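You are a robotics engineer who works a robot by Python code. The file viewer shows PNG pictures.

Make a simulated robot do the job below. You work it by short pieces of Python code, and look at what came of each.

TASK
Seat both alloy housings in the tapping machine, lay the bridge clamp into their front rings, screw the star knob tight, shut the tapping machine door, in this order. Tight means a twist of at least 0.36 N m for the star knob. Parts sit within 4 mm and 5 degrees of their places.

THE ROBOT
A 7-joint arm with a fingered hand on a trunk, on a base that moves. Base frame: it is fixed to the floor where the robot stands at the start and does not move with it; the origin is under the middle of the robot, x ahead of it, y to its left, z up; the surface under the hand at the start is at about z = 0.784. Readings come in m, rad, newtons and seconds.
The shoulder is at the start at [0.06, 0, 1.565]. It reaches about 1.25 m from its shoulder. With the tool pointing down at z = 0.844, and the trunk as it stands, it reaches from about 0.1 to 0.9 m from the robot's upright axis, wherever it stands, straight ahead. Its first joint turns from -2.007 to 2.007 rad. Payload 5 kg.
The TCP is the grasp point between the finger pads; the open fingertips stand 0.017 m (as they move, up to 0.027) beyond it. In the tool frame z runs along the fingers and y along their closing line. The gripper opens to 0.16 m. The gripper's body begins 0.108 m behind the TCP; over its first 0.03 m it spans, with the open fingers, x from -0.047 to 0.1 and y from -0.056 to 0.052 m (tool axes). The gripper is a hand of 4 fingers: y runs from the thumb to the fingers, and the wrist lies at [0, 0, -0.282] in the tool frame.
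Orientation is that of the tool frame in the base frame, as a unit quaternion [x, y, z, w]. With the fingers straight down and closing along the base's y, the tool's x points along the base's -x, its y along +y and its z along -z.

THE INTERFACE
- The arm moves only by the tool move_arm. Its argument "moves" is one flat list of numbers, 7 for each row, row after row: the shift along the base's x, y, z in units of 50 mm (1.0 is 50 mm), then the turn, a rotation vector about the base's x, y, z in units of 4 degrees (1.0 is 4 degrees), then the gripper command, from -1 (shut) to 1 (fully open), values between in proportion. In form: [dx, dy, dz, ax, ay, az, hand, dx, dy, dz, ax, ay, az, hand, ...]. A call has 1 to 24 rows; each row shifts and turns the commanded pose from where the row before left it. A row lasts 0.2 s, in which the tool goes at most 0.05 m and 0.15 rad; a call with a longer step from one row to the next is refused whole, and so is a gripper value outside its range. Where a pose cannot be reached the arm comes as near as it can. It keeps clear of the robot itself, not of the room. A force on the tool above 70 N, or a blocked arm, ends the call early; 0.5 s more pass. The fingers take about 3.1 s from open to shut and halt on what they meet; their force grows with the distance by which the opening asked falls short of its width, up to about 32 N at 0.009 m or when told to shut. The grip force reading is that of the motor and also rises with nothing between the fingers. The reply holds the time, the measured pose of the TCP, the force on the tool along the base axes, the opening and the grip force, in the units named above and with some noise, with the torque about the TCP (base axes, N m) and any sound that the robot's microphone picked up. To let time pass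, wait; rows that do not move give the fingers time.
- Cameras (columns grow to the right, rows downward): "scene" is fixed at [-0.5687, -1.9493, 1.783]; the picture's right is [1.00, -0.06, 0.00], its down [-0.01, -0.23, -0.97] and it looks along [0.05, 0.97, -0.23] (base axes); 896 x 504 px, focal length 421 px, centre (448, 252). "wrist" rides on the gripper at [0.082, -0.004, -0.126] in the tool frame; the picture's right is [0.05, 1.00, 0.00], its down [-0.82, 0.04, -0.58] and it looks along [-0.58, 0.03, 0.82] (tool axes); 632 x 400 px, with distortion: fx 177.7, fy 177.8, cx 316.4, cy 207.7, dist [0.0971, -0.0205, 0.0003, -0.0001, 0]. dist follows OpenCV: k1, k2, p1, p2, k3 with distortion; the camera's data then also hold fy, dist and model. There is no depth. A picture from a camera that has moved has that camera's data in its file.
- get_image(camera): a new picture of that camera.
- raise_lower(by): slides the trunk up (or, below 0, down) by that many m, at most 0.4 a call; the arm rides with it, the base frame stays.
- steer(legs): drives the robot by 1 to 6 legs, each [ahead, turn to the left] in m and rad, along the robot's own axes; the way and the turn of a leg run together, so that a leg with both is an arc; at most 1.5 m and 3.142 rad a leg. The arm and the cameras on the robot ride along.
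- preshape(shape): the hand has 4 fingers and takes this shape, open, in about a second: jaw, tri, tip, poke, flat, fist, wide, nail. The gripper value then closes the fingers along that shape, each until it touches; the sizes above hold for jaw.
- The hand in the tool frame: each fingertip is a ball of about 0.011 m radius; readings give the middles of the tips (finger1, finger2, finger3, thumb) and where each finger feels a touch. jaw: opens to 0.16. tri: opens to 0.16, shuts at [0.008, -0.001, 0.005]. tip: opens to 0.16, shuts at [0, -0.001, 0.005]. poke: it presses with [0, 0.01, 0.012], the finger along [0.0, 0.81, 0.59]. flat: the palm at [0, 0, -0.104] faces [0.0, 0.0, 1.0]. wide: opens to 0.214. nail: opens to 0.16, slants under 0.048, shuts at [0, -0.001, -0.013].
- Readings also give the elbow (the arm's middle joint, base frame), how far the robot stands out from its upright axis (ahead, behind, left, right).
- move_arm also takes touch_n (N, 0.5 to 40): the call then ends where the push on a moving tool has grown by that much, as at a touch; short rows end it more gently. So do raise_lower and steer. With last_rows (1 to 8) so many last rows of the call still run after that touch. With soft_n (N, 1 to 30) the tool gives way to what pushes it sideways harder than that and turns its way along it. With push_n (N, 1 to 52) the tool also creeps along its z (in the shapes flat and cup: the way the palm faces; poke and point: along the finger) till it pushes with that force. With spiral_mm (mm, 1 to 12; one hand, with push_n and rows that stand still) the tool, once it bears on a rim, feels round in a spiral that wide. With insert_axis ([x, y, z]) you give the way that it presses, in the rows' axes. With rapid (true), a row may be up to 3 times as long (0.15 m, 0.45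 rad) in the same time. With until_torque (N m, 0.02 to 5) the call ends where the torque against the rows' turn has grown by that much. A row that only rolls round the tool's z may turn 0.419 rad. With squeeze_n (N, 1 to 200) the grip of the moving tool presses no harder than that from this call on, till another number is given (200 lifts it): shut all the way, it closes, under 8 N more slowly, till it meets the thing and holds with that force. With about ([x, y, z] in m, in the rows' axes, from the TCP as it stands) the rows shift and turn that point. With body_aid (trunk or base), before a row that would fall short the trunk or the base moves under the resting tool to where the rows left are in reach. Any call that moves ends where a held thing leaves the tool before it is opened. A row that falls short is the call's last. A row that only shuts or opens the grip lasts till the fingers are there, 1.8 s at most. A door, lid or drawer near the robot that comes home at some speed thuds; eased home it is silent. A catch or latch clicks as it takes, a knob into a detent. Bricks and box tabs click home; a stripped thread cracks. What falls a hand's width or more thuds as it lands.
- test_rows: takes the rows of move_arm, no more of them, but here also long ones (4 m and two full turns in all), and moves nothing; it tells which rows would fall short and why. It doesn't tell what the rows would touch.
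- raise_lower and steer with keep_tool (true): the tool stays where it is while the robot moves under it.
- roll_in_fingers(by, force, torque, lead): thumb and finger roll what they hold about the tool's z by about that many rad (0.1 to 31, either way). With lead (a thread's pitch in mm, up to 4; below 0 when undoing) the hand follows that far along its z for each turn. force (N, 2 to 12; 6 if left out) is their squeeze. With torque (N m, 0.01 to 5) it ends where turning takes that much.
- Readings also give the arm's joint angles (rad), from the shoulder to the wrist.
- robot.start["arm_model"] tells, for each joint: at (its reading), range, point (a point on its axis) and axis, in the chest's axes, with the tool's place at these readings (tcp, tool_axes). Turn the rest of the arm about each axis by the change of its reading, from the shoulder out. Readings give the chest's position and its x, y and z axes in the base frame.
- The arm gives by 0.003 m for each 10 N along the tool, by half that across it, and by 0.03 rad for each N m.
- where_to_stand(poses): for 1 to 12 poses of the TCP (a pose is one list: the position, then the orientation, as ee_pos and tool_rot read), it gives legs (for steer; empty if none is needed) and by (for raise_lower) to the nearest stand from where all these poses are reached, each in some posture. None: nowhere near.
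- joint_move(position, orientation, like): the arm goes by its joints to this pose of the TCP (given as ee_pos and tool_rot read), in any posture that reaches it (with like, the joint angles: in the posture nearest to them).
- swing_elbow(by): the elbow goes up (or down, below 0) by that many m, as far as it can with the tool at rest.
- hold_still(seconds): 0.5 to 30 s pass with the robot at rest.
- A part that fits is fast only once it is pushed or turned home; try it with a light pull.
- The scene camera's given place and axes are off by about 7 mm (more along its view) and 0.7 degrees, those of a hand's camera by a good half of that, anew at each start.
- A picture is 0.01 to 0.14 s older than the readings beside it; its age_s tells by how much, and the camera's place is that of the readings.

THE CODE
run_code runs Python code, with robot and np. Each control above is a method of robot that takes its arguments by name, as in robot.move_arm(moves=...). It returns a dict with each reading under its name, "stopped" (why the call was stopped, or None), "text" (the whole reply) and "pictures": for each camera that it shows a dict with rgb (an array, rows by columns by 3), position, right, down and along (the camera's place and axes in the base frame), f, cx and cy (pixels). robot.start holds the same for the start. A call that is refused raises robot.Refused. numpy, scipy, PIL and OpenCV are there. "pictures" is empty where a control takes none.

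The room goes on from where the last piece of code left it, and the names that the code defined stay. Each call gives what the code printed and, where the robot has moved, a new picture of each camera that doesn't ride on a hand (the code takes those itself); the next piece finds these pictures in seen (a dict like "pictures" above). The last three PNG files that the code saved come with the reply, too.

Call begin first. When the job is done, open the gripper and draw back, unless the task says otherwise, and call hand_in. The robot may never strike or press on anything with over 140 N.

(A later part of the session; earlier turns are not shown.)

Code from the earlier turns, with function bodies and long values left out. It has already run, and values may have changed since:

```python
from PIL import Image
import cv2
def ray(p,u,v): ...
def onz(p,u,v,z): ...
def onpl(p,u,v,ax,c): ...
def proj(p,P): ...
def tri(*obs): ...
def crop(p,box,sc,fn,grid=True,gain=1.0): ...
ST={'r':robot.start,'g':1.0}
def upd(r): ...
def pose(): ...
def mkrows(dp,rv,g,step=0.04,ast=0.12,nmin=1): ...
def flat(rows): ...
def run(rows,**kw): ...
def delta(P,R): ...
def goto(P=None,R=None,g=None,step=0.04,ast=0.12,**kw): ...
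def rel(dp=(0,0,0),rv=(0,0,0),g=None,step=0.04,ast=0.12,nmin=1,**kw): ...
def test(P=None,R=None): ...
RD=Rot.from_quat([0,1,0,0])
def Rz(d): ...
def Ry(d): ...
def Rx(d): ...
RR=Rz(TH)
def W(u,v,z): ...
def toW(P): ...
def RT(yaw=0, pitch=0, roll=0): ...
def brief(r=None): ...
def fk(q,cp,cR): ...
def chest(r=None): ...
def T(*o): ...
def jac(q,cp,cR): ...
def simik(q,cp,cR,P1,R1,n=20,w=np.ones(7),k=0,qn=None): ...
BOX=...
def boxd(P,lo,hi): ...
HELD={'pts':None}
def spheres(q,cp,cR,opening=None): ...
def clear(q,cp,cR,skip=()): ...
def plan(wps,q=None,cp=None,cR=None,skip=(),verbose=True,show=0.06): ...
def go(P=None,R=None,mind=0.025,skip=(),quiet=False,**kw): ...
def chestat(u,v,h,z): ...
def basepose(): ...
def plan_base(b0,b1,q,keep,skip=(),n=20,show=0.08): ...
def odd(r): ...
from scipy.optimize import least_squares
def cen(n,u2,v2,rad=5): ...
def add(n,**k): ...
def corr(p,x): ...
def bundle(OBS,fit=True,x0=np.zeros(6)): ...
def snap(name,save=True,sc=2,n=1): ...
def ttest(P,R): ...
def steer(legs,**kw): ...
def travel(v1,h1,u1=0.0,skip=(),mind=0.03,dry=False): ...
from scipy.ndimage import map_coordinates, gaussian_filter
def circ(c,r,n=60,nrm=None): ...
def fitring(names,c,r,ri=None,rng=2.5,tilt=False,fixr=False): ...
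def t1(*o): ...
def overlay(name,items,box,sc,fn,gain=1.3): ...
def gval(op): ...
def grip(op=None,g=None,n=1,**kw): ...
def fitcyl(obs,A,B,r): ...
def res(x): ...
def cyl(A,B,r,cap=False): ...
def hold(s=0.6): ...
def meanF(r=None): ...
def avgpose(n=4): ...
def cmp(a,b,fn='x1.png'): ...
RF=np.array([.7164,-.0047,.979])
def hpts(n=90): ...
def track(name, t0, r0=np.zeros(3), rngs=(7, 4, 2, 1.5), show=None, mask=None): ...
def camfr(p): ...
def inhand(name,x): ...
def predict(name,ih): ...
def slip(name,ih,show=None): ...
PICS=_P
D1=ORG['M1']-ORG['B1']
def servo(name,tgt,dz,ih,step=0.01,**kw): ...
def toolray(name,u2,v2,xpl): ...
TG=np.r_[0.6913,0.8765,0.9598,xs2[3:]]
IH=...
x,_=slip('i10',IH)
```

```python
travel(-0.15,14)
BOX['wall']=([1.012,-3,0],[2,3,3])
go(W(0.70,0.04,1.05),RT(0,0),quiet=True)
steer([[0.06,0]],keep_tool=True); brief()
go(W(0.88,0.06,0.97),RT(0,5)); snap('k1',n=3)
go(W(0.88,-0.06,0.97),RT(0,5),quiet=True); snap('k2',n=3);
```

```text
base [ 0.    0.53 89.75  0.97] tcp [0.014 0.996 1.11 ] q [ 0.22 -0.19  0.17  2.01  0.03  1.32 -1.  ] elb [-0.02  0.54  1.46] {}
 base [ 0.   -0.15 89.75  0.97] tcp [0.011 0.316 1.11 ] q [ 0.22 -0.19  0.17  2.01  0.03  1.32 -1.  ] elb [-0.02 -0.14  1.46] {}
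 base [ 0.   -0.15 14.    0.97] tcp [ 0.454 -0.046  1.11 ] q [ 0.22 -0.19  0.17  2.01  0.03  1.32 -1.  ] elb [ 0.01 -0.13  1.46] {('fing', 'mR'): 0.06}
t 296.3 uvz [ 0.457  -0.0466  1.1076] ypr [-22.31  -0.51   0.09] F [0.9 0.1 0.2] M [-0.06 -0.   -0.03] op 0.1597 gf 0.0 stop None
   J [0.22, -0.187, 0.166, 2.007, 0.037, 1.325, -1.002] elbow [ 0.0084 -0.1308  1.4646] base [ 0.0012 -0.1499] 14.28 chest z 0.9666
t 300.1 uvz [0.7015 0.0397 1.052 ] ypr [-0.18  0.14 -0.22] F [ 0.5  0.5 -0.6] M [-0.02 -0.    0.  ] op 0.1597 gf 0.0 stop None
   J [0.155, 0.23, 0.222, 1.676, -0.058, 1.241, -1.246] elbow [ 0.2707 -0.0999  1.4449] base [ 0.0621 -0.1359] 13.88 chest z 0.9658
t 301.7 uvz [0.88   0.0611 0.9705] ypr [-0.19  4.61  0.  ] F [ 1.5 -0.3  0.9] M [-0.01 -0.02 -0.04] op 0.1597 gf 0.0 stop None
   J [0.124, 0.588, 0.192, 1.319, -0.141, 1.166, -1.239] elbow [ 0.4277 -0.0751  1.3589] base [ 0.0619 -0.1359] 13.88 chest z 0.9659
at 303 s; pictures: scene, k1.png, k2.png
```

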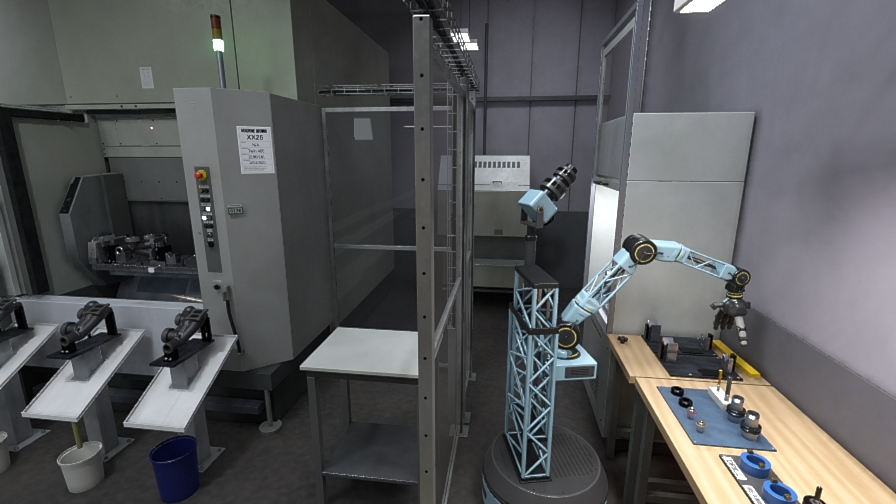

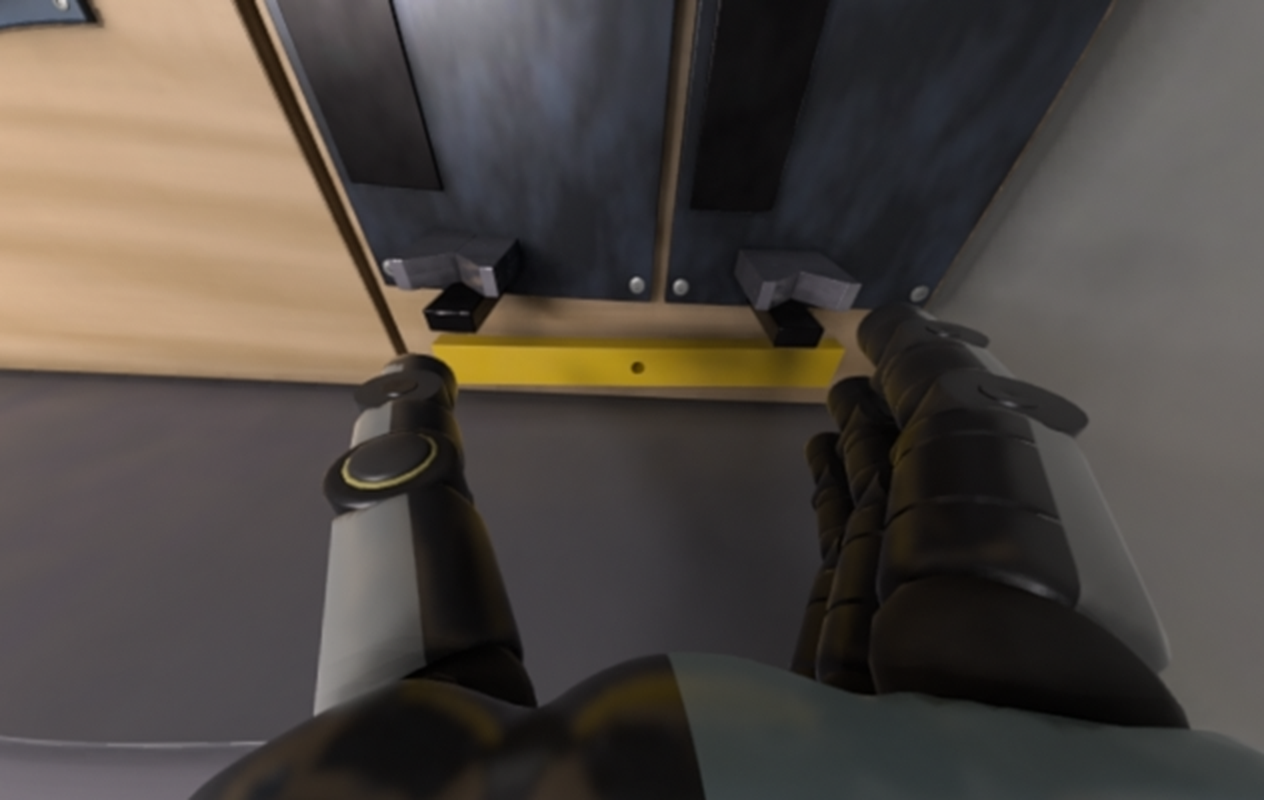

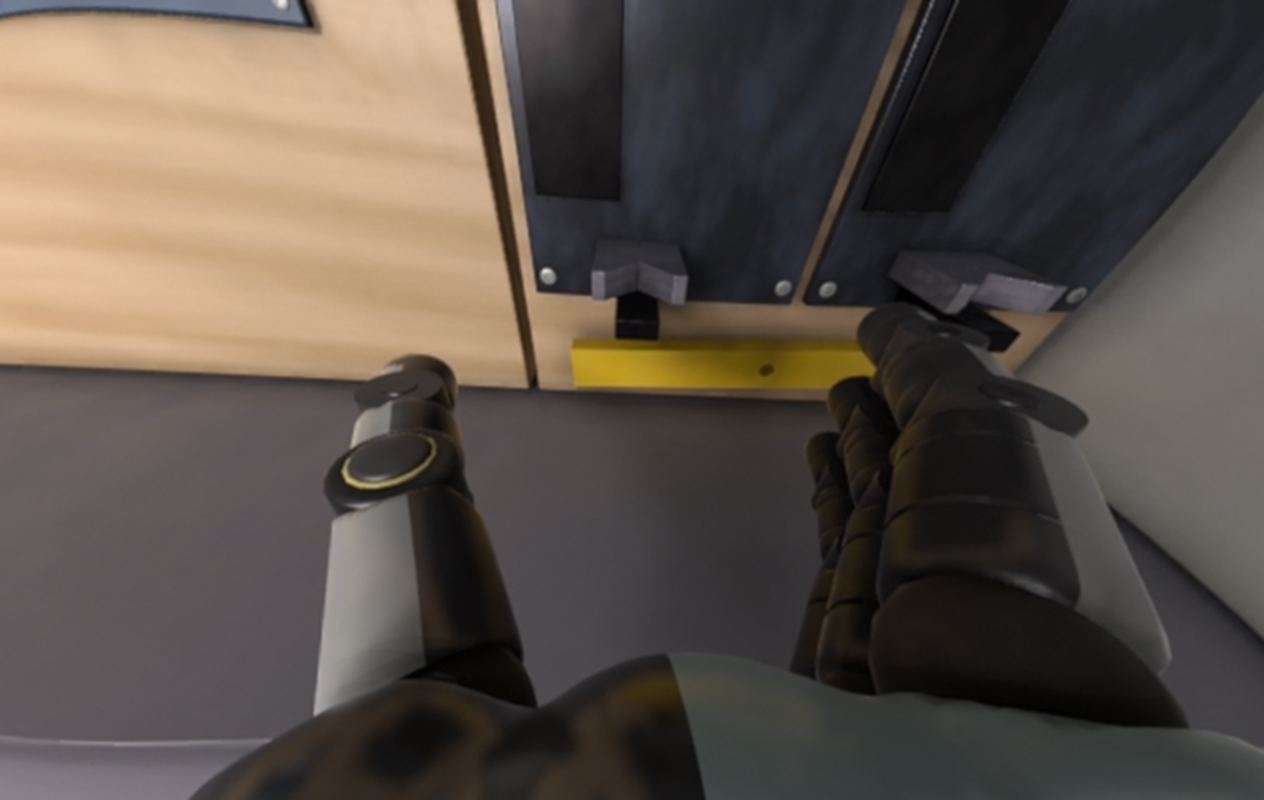

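```python
go(W(0.87,-0.13,0.97),RT(70,0),quiet=True,mind=0.02); snap('k3',n=3)
go(W(0.87,-0.12,0.93),RT(62,28),mind=0.02); snap('k4',n=3)
crop(PICS['k4'],(150,60,390,240),5,'x1.png',gain=1.3)
```

```text
t 307.8 uvz [ 0.8695 -0.1216  0.9358] ypr [62.93 23.18 -0.32] F [ 0.1 -0.1 -0.1] M [ 0.   -0.01  0.02] op 0.1597 gf 0.0 stop None
   J [0.483, 0.513, 0.14, 1.567, 0.382, 0.951, -2.997] elbow [ 0.395  -0.1849  1.38  ] base [ 0.062  -0.1359] 13.88 chest z 0.9662
at 308 s; pictures: scene, k3.png, k4.png, x1.png
```

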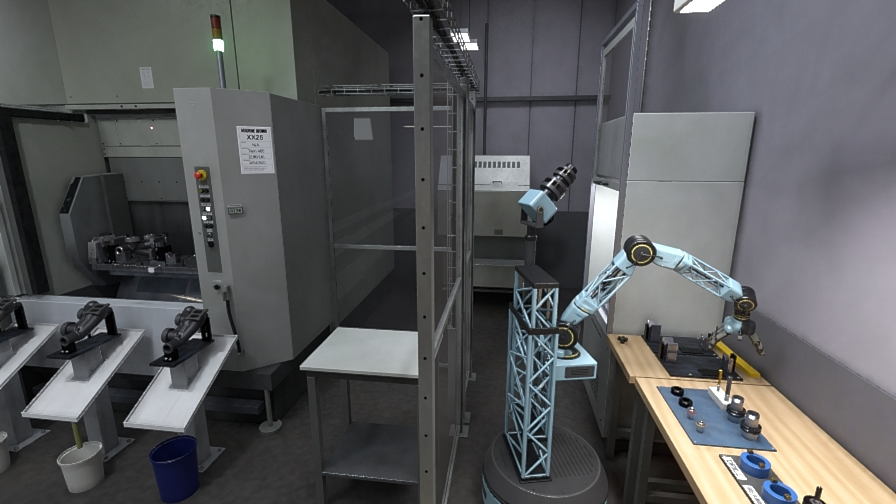

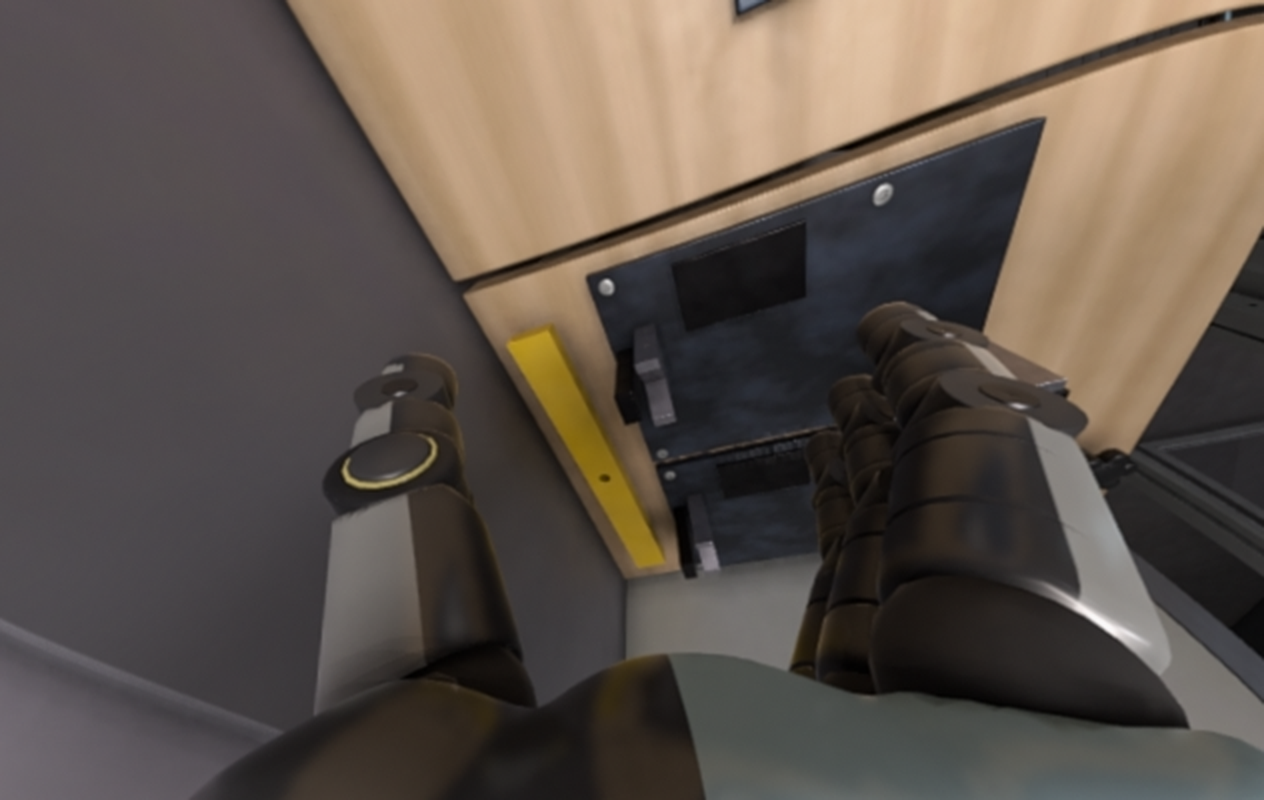

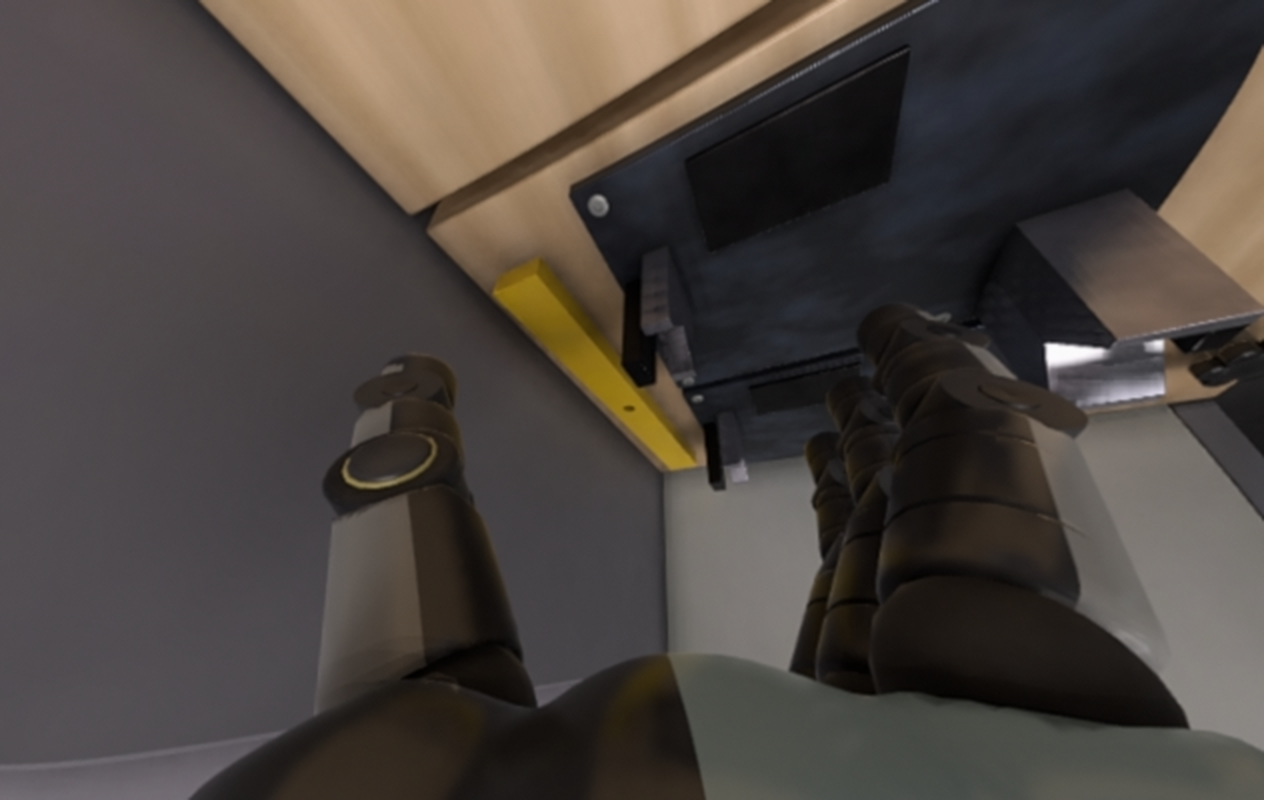

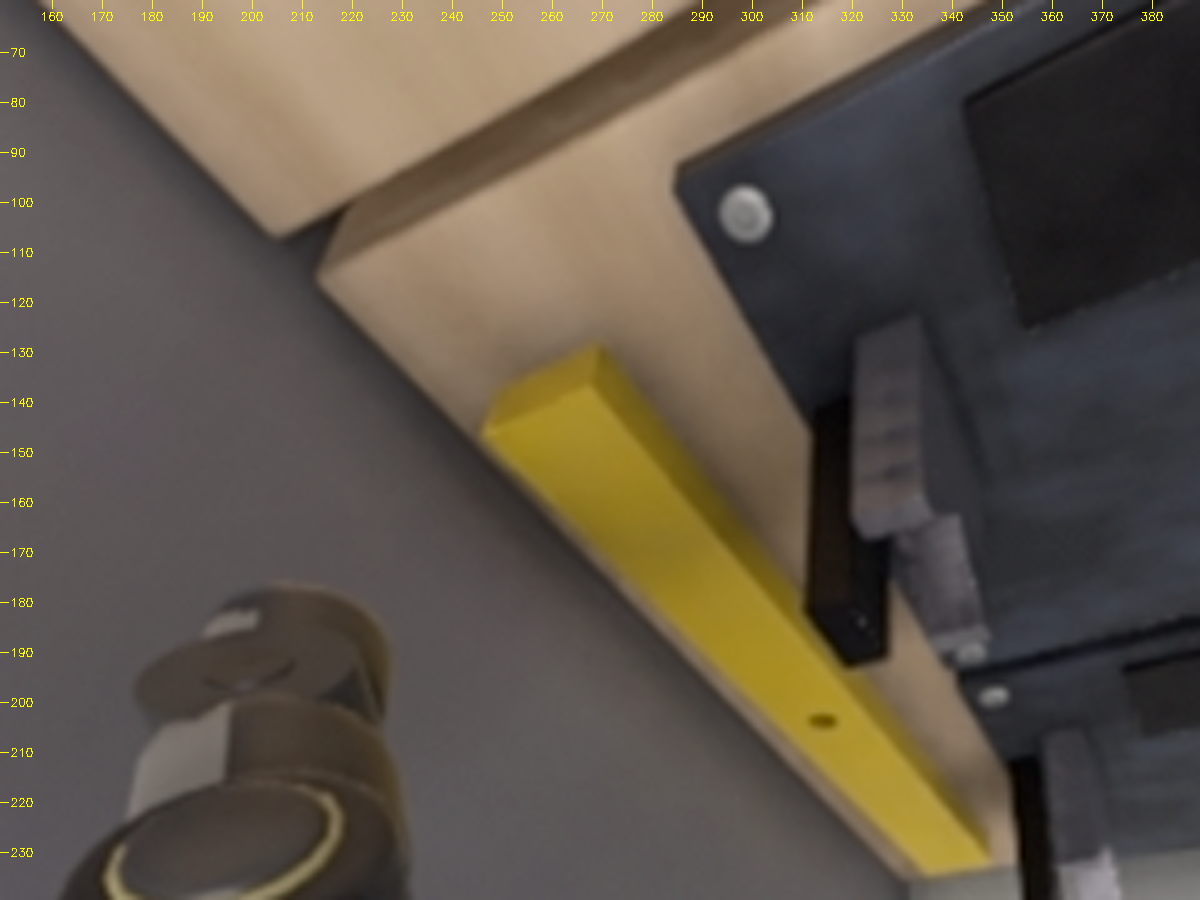

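```python
odd(ST['r'])
for n,o in {'hole':(('k1',637.5,367.5),('k2',766.5,370),('k3',604.5,478),('k4',629,408)),
 'top near R':(('k1',433,346),('k2',572,349),('k3',548,331),('k4',536,275)),
 'top far R':(('k2',575,387),('k3',508,344),('k4',493,293)),
 'bot near R':(('k1',441,335),('k2',575,339),('k4',540,258)),
 'top near L':(('k1',843,349),('k3',664,562),('k4',696,466)),
 'top far L':(('k1',829,386),('k3',638,567),('k4',668,470)),
 'bench corner':(('k2',538,389),('k3',465,294),('k4',427,231)),
 'bench2 corner':(('k2',529,387),('k3',455,280),('k4',411,214)),
 'plate corner':(('k2',538,291),('k3',587,277),('k4',570,194)),
 'post far L':(('k1',475,332),('k2',658,338),('k4',638,386)),
 'post far R':(('k1',430,330),('k2',616,337),('k4',622,362)),
 'wall corner':(('k3',627,578),('k4',664,473),('a3',740,394)),
 }.items(): print(n,*T(*o))
# wall: the line where the dark band ends
def lineplane(n,a,b):
    o,d1=ray(PICS[n],a[0]/2,a[1]/2); o,d2=ray(PICS[n],b[0]/2,b[1]/2); return toW(o),toW(d1),toW(d2)
A=[];B=[]
for n,uv in [('k1',(200,744)),('k2',(200,741)),('a2',(700,531)),('a3',(650,526)),('a4',(650,584)),('a1',(650,600)),('b1',(620,537)),('k3',(140,682)),('e2',(150,578))]:
    o,d=ray(PICS[n],uv[0]/2,uv[1]/2); o=toW(o); d=toW(d); nn=np.array([d[2],-d[0]]); nn/=np.linalg.norm(nn); A.append(nn); B.append(nn@o[[0,2]])
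sol=np.linalg.lstsq(np.array(A),np.array(B),rcond=None)[0]; print('band edge u,z',sol,np.array(A)@sol-B)
```

```text
>> ["out of reach, approached as far as the arm can: row 5 (row 5: the arm would meet the robot's body; short by 0.007 m and 0.087 rad)", "joints allow a turn about the tool's z of: [6.283, 0.0]"]
hole [0.9681 0.0641 0.8077] [0.0005 0.0007 0.0007 0.001 ]
top near R [ 0.9558 -0.1163  0.8066] [0.0012 0.0004 0.0006 0.0009]
top far R [ 0.9949 -0.1156  0.8072] [0.0021 0.001  0.0011]
bot near R [ 0.9551 -0.116   0.7889] [0.0008 0.0008 0.0008]
top near L [0.9423 0.2416 0.8087] [0.0006 0.0014 0.0011]
top far L [0.9845 0.2479 0.8055] [0.0013 0.0015 0.0028]
bench corner [ 1.0188 -0.1588  0.7823] [0.0017 0.0008 0.001 ]
bench2 corner [ 1.0225 -0.1698  0.7765] [0.0005 0.0009 0.0009]
plate corner [ 0.9112 -0.1441  0.7884] [0.0011 0.0006 0.0008]
post far L [ 0.906  -0.0475  0.8707] [0.0011 0.0011 0.0008]
post far R [ 0.9059 -0.0758  0.8709] [0.0013 0.0009 0.0016]
wall corner [1.0196 0.3146 0.7795] [0.0026 0.0024 0.0006]
band edge u,z [1.0319 1.0506] [-0.0004 -0.0006 -0.0017 -0.005   0.0017  0.0042  0.0034 -0.0007 -0.001 ]
at 308 s; pictures: none, as the robot has not moved
```

```python
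def RL(th,yaw=-88.1): return RR*Rz(yaw+90)*Ry(-th)*Rz(-90)*RD
BOX['wall']=([1.022,-3,0],[2,3,3])
go(W(0.86,-0.08,0.99),RT(40,5)); 
go(W(0.88,0.064,0.98),RL(10))
grip(0.05,n=2)
go(W(0.94,0.064,0.89),RL(18),mind=0.01); snap('l1',n=3)
def rect(c,yaw,L=0.36,Wd=0.04):
    R=Rz(yaw); e=[]
    for a,b in [((-1,-1),(1,-1)),((1,-1),(1,1)),((1,1),(-1,1)),((-1,1),(-1,-1))]:
        for t in np.linspace(0,1,30): e.append(np.array(c)+R.apply([(a[0]+(b[0]-a[0])*t)*Wd/2,(a[1]+(b[1]-a[1])*t)*L/2,0]))
    return e
overlay('l1',[('l',rect([0.9681,0.0641,0.8077],1.9)),('c',[0.9681,0.0641,0.8077],0.006)],(0,0,632,400),2,'x1.png')
```

```text
t 309.3 uvz [ 0.8608 -0.0801  0.9908] ypr [40.16  5.06 -0.12] F [-0.   0.2  0.3] M [-0.    0.01 -0.03] op 0.1597 gf 0.0 stop None
   J [0.166, 0.494, -0.061, 1.421, 0.091, 1.161, -2.278] elbow [ 0.3912 -0.1016  1.3844] base [ 0.062  -0.1359] 13.88 chest z 0.9662
t 313.7 uvz [0.8799 0.0641 0.9784] ypr [-88.3   -0.12  10.17] F [ 0.1 -0.5 -0.4] M [ 0.   -0.01  0.01] op 0.1597 gf 0.1 stop None
   J [-0.354, 0.576, -0.536, 1.4, 0.3, 1.07, 0.009] elbow [0.383  0.0334 1.3658] base [ 0.062  -0.1359] 13.88 chest z 0.966
   >> ['mean force: [-0.04, -0.12, 0.16]', "joints allow a turn about the tool's z of: [0.873, -3.316]"]
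 plan [0.94  0.064 0.89 ] q [-0.32  0.69 -0.5   1.44  0.36  0.79 -0.04] elb [0.42 0.05 1.33] err 0.000 lim 0.91 {('thumb', 'nestsB2'): -0.012, ('fing', 'wall'): 0.028, ('fing', 'nestsB2'): 0.052}
Traceback (most recent call last):
  File "code65", line 7, in <module>
    go(W(0.94,0.064,0.89),RL(18),mind=0.01); snap('l1',n=3)
    ~~^^^^^^^^^^^^^^^^^^^^^^^^^^^^^^^^^^^^^
  File "code14", line 49, in go
    plan([(P,R)],skip=skip); raise Exception('too close %.3f'%w)
                             ^^^^^^^^^^^^^^^^^^^^^^^^^^^^^^^^^^^
Exception: too close -0.012
at 316 s; pictures: scene
```

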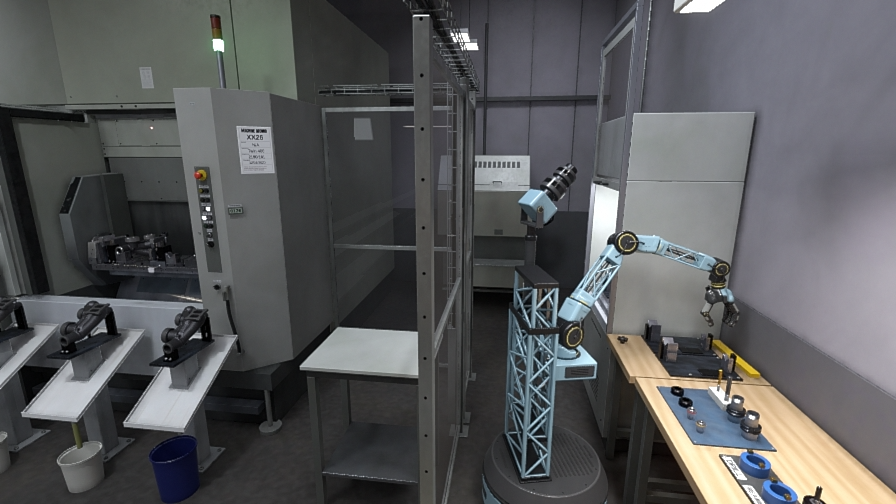

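```python
del BOX['nestsB2']
BOX['post1']=([0.865,-0.097,0.79],[0.908,-0.026,0.876]); BOX['post2']=([0.865,0.131,0.79],[0.908,0.202,0.876])
go(W(0.94,0.064,0.89),RL(18),mind=0.01); snap('l1',n=3)
def rect(c,yaw,L=0.36,Wd=0.04):
    R=Rz(yaw); e=[]
    for a,b in [((-1,-1),(1,-1)),((1,-1),(1,1)),((1,1),(-1,1)),((-1,1),(-1,-1))]:
        for t in np.linspace(0,1,30): e.append(np.array(c)+R.apply([(a[0]+(b[0]-a[0])*t)*Wd/2,(a[1]+(b[1]-a[1])*t)*L/2,0]))
    return e
overlay('l1',[('l',rect([0.9681,0.0641,0.8077],1.9)),('c',[0.9681,0.0641,0.8077],0.006)],(0,0,632,400),2,'x1.png')
```

```text
t 317.5 uvz [0.9393 0.0637 0.8893] ypr [-88.02   0.28  17.57] F [ 0.1 -0.5  0.5] M [-0.03 -0.01  0.02] op 0.0504 gf 0.1 stop None
   J [-0.326, 0.693, -0.517, 1.431, 0.372, 0.805, -0.045] elbow [0.4213 0.0483 1.3258] base [ 0.0619 -0.1359] 13.88 chest z 0.966
at 318 s; pictures: scene, l1.png, x1.png
```

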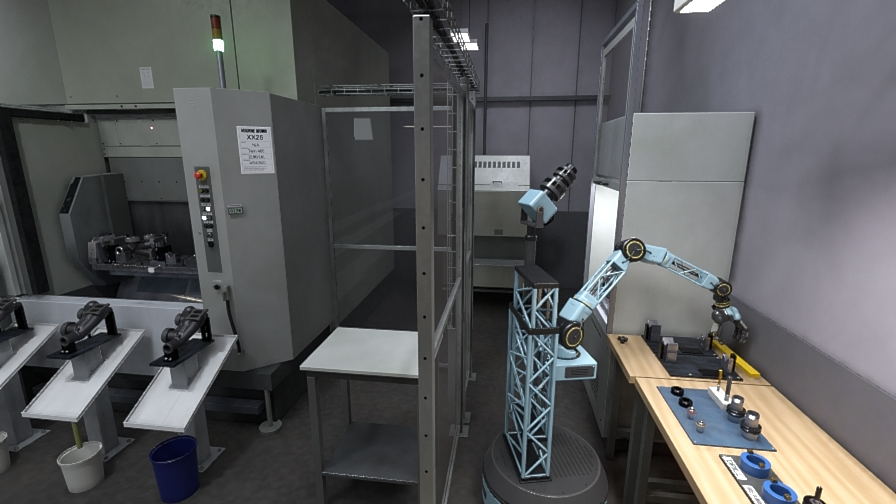

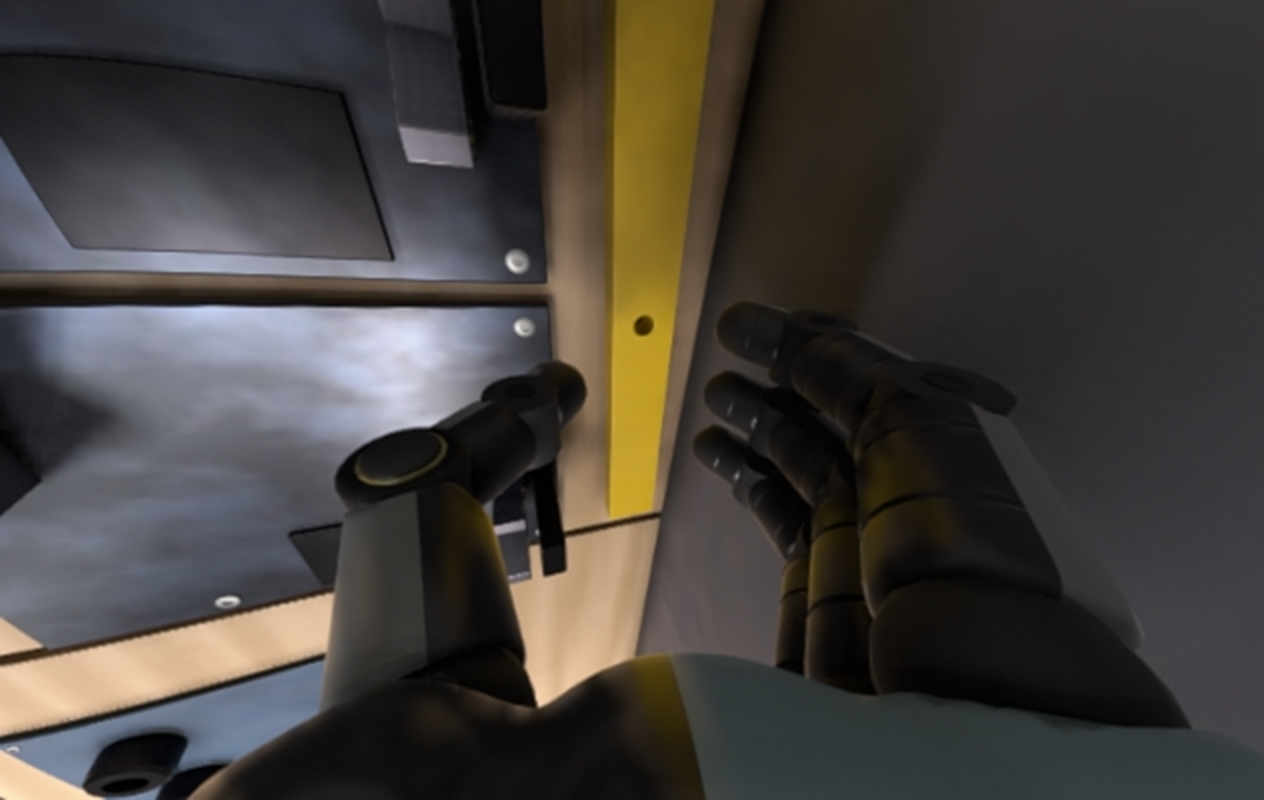

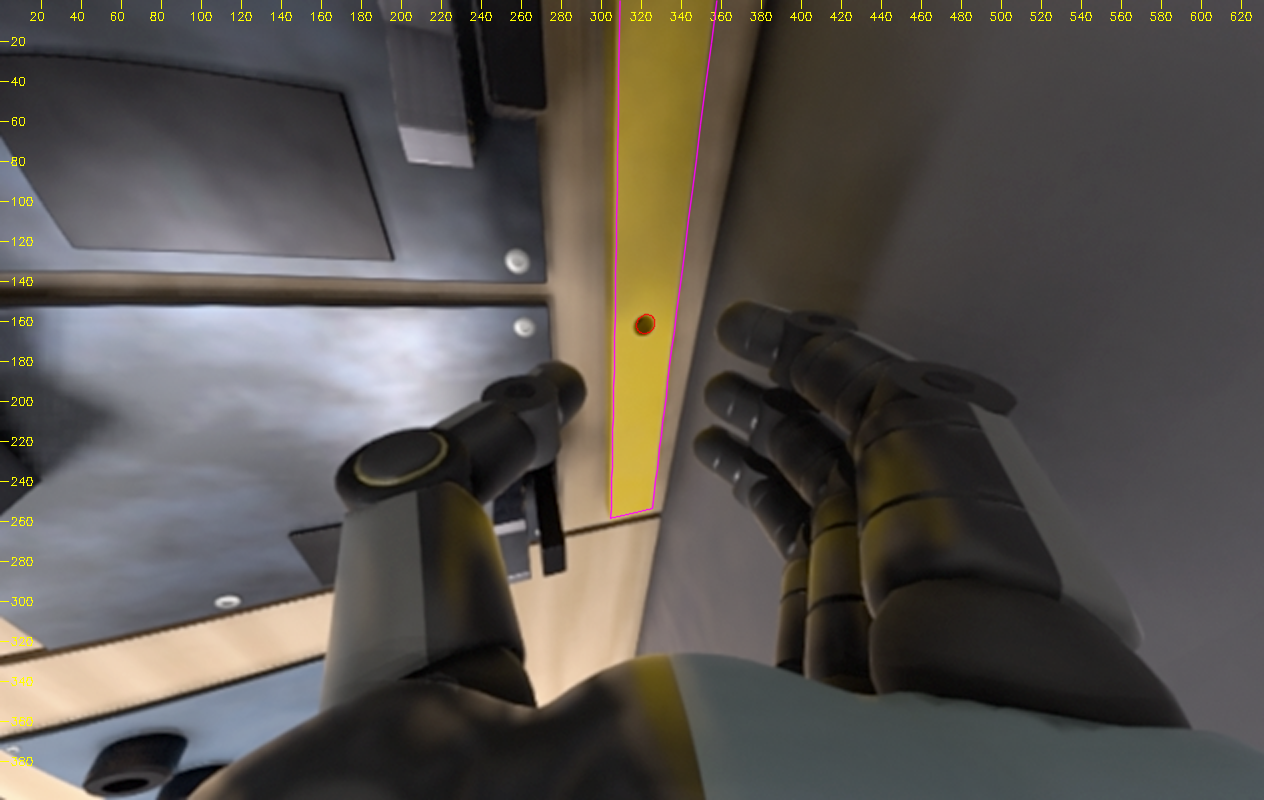

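```python
def tips():
    P,R=pose(); return np.array([toW(P+R.apply(t)) for t in ST['r']['fingertips']])
def touches(r=None):
    r=r or ST['r']; return [l for l in r['text'].split('\n') if l.startswith('touch') or 'leant' in l or 'sound' in l or 'heard' in l]
goto(W(0.952,0.064,0.845),RL(17),step=0.01,touch_n=2.5); brief()
r=goto(W(0.9655,0.064,0.838),RL(17),step=0.002,touch_n=2.5); brief(); print(touches())
if not r['stopped']:
    r=rel((0,0,-0.032),step=0.002,touch_n=2.5); brief(); print(touches()); print(tips())
snap('l2',n=2);
```

```text
t 319.9 uvz [0.9513 0.065  0.8457] ypr [-88.16  -0.41  17.69] F [-0.8 -0.1 -0.5] M [0.01 0.01 0.02] op 0.0504 gf 0.0 stop None
   J [-0.293, 0.75, -0.48, 1.424, 0.398, 0.75, -0.063] elbow [0.4459 0.0504 1.3063] base [ 0.062  -0.1359] 13.88 chest z 0.966
STOPPED: stopped in row 9: the force on the tool changed by as much as was asked; the commanded pose now lies on the row's line, as far along as the tool got
t 322.6 uvz [0.9655 0.0636 0.8385] ypr [-88.22   0.07  16.82] F [-1.6  0.5  0.2] M [-0.02 -0.05 -0.05] op 0.0504 gf 0.2 stop stopped in row 9: the force on the tool changed by as much as was asked; the commanded pose now lies on the row's line, as far along as the tool got
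   J [-0.279, 0.787, -0.478, 1.368, 0.396, 0.782, -0.054] elbow [0.4622 0.0533 1.2913] base [ 0.062  -0.1359] 13.88 chest z 0.966
['touch: [-, -, [-0.0309, 0.0627, -0.0101], -]']
at 323 s; pictures: scene, l2.png
```

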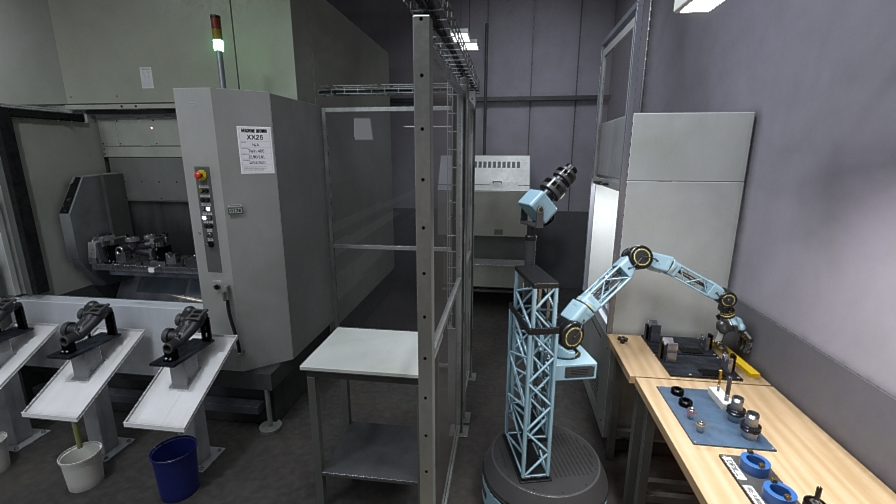

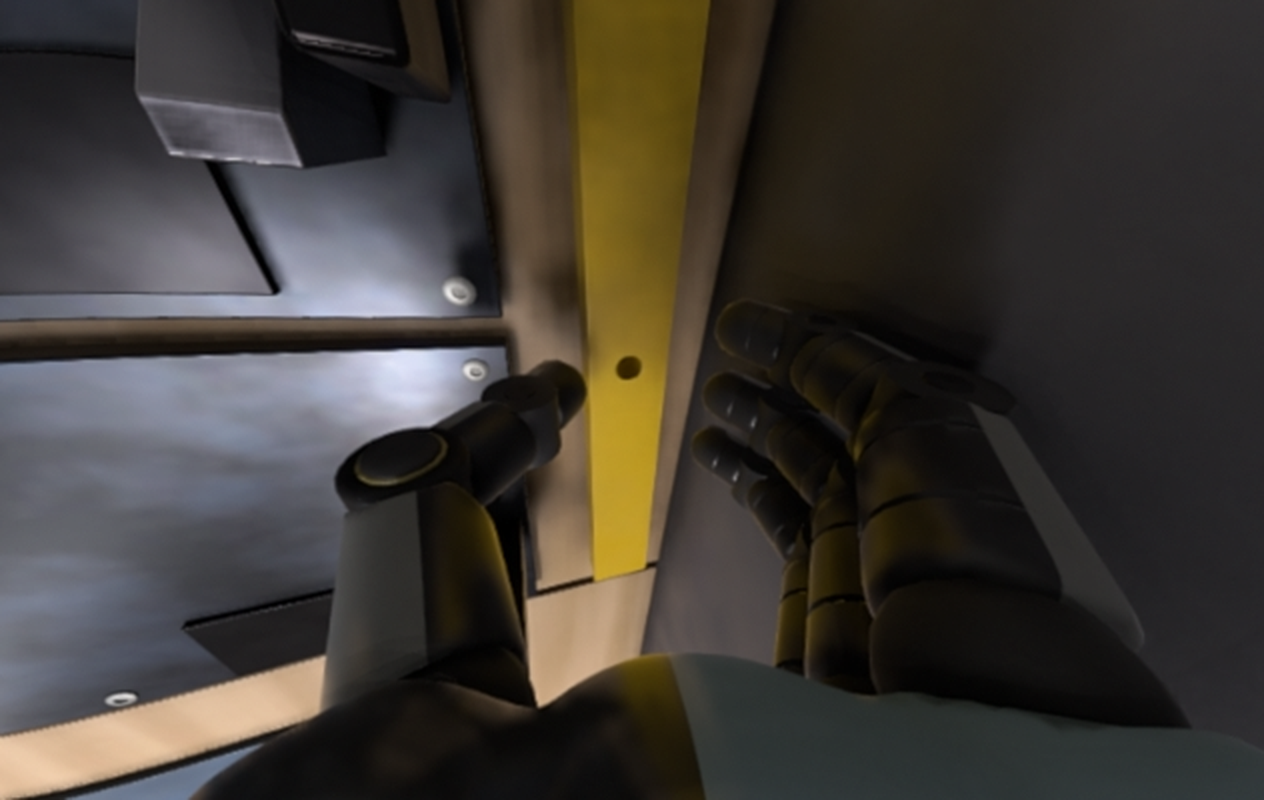

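```python
rel(W(-0.002,0,0)); 
r=rel((0,0,-0.032),step=0.002,touch_n=2.5); brief(); print(touches()); print(tips())
snap('l3',n=2);
```

```text
STOPPED: stopped in row 16: the force on the tool changed by as much as was asked; the commanded pose now lies on the row's line, as far along as the tool got
t 327.0 uvz [0.9641 0.0636 0.8092] ypr [-88.15   0.17  16.73] F [0.2 0.  1.2] M [-0.01 -0.01  0.  ] op 0.0502 gf 0.0 stop stopped in row 16: the force on the tool changed by as much as was asked; the commanded pose now lies on the row's line, as far along as the tool got
   J [-0.271, 0.81, -0.459, 1.391, 0.403, 0.738, -0.063] elbow [0.4678 0.053  1.2806] base [ 0.062  -0.1359] 13.88 chest z 0.966
['touch: [-, -, -, [0.0017, -0.0424, 0.0182]]']
[[0.9996 0.0945 0.8138]
 [0.9988 0.065  0.814 ]
 [1.0011 0.0348 0.8131]
 [0.9296 0.0624 0.7944]]
at 327 s; pictures: scene, l3.png
```

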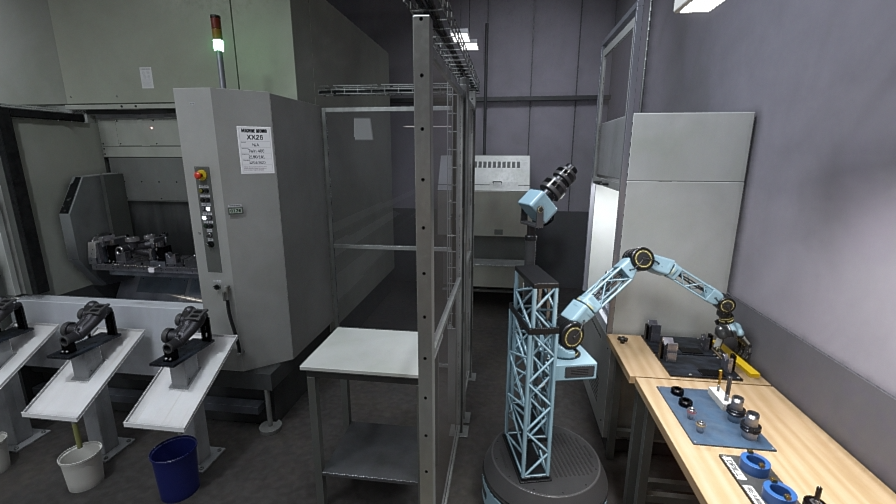

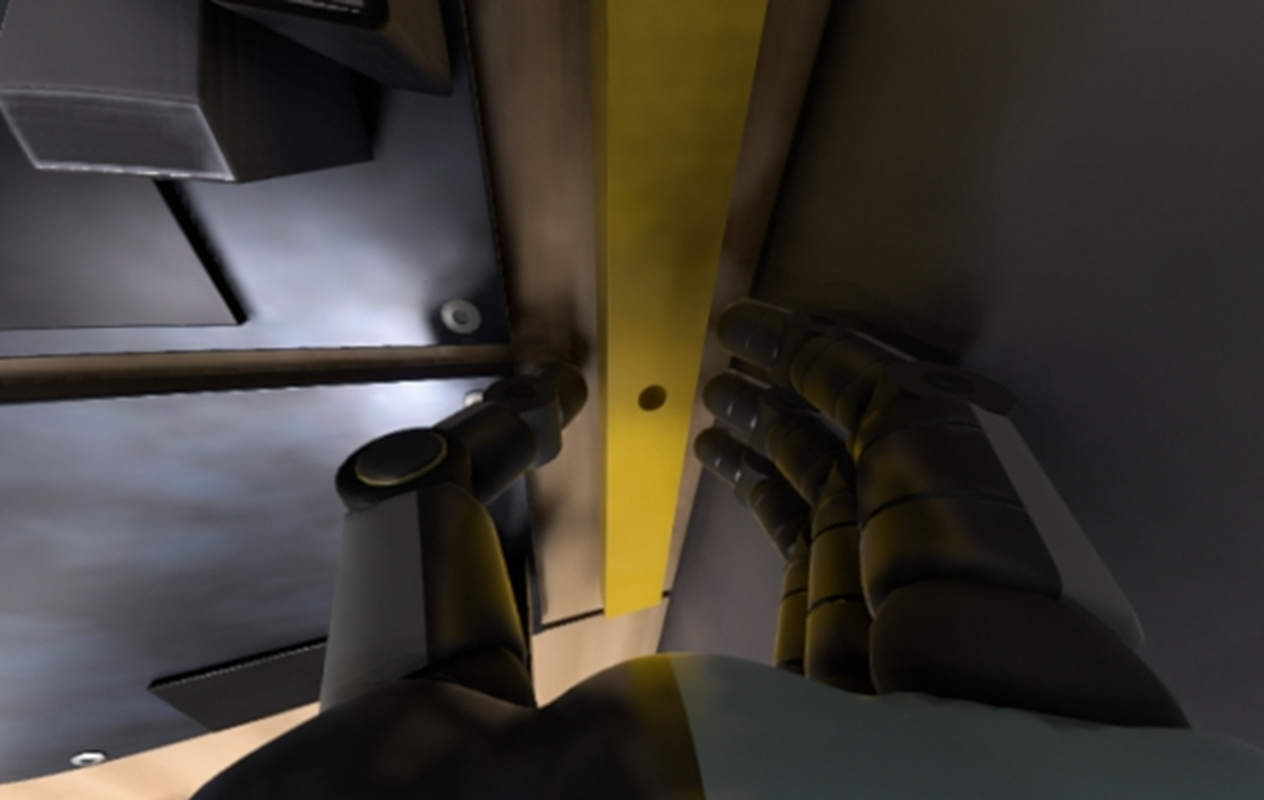

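```python
def fitbar(name,c,yaw,rngs=(8,4,2),show=None,fitz=False):
    p=PICS[name]; im=gaussian_filter(p['rgb'].astype(float),(0.7,0.7,0)); 
    g=im; x=np.r_[c,yaw,0,0]
    def model(x):
        R=Rz(x[3])*Rx(x[4])*Ry(x[5]); t=np.linspace(-.175,.175,70); a=np.linspace(0,2*np.pi,24,endpoint=False); s=np.linspace(-.016,.016,8)
        L=[np.c_[0*t-.02,t,0*t],np.c_[0*t+.02,t,0*t],np.c_[.0058*np.cos(a),.0058*np.sin(a),0*a],np.c_[s,0*s-.18,0*s],np.c_[s,0*s+.18,0*s]]
        return [proj(p,RR.apply(R.apply(l)+x[:3])) for l in L]
    x0=x.copy()
    for rg in rngs:
        D=[]
        for k,uv in enumerate(model(x)):
            t=np.gradient(uv,axis=0); nn=np.c_[t[:,1],-t[:,0]]; nn/=np.linalg.norm(nn,axis=1)[:,None]; rr=min(rg,4) if k==2 else rg; s=np.arange(-rr-.5,rr+.51,0.1)
            for i in range(len(uv)):
                if not(10<uv[i,0]<620 and 10<uv[i,1]<322): continue
                q=uv[i]+s[:,None]*nn[i]; f=np.stack([map_coordinates(g[...,ch],[q[:,1],q[:,0]],order=1) for ch in range(3)],1)
                yl=(f[:,0]+f[:,1])/2-f[:,2]; gr=np.abs(yl[10:]-yl[:-10]); j=gr.argmax()
                if gr[j]>4 and 0<j<len(gr)-1: D.append((k,i,q[j+5],nn[i]))
        def res(x):
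            C=model(x); return np.r_[[(C[k][i]-q)@nn for k,i,q,nn in D],(x[2]-x0[2])*(100 if fitz else 1e5),x[4]*(0.3 if fitz else 100),x[5]*(2 if fitz else 100)]
        s=least_squares(res,x,loss='cauchy',f_scale=0.5,x_scale=[1e-3]*3+[.5]*3); x=s.x
    if show:
        o=cv2.resize((255*(p['rgb']/255.)**0.7).astype(np.uint8),None,fx=2,fy=2,interpolation=cv2.INTER_CUBIC)
        for uv in model(x): cv2.polylines(o,[np.round(np.clip((uv+.5)*2,-5000,5000)).astype(np.int32)],False,(255,0,255),1,cv2.LINE_AA)
        Image.fromarray(o).save(show)
    print(name,'bar',x[:3],'yaw,tilt',np.round(x[3:],2),'n',len(D),'res',np.round(np.median(np.abs(s.fun)),2)); return x
def holeat(name,z,guess):
    p=PICS[name]; uv=proj(p,W(guess[0],guess[1],z))[0]; im=p['rgb'].astype(float); yl=(im[...,0]+im[...,1])/2
    for it in range(3):
        x0,y0=np.round(uv).astype(int); ys,xs=np.mgrid[y0-12:y0+13,x0-12:x0+13]; w=yl[ys,xs]; d=np.hypot(xs-uv[0],ys-uv[1])
        hi=np.median(w[(d>9)&(d<12)]); lo=np.percentile(w[d<9],8); m=np.clip((hi-w)/(hi-lo)*2-0.5,0,1)*(d<10); uv=np.array([(m*xs).sum(),(m*ys).sum()])/m.sum()
    return toW(onz(p,*uv,z)),uv
xb=fitbar('l3',[0.9681,0.0641,0.807],1.9)
grip(0.042,n=2,squeeze_n=8); print(tips())
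r=grip(0.030,n=3,squeeze_n=8); brief(); print(tips())
r=rel(W(-0.006,0,0),step=0.001); brief(); print(touches())
snap('l4',n=2,save=False); xb=fitbar('l4',[0.961,0.0641,0.807],1.9,show='x1.png')
```

```text
l3 bar [0.9675 0.0613 0.807 ] yaw,tilt [ 1.87 -0.   -0.  ] n 143 res 0.53
   >> ['mean force: [0.04, 0.08, 0.24]', "joints allow a turn about the tool's z of: [1.745, -3.665]"]
[[0.9958 0.0948 0.8122]
 [0.997  0.0644 0.8124]
 [0.9978 0.0343 0.8115]
 [0.9326 0.0621 0.7952]]
   >> ['mean force: [2.18, -0.5, 0.91]', 'touch: [[0.0298, 0.0212, 0.0077], [0.0, 0.0214, 0.0084], [-0.03, 0.0209, 0.0085], [0.0, -0.0201, 0.0078]]', "joints allow a turn about the tool's z of: [1.745, -3.665]"]
t 329.5 uvz [0.9628 0.0636 0.8092] ypr [-88.14   0.08  16.81] F [ 2.5 -0.1  0.9] M [0.01 0.02 0.  ] op 0.0375 gf 7.1 stop None
   J [-0.271, 0.81, -0.459, 1.389, 0.403, 0.737, -0.065] elbow [0.4678 0.053  1.2806] base [ 0.062  -0.1359] 13.88 chest z 0.966
[[0.992  0.0955 0.8124]
 [0.9937 0.064  0.8115]
 [0.9946 0.0354 0.8117]
 [0.935  0.0635 0.7975]]
t 331.2 uvz [0.9583 0.0631 0.809 ] ypr [-88.22   0.07  16.82] F [ 3.5 -2.5  1. ] M [-0.01 -0.03  0.  ] op 0.0376 gf 7.9 stop None
   J [-0.276, 0.799, -0.459, 1.408, 0.401, 0.726, -0.063] elbow [0.4603 0.0529 1.2886] base [ 0.062  -0.1359] 13.88 chest z 0.966
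['touch: [[0.0298, 0.021, 0.0076], [0.0, 0.0206, 0.0072], [-0.0301, 0.0202, 0.0079], [-0.0001, -0.0196, 0.0067]]']
l4 bar [0.9623 0.0599 0.807 ] yaw,tilt [ 1.43 -0.   -0.  ] n 138 res 0.59
at 331 s; pictures: scene, x1.png
```

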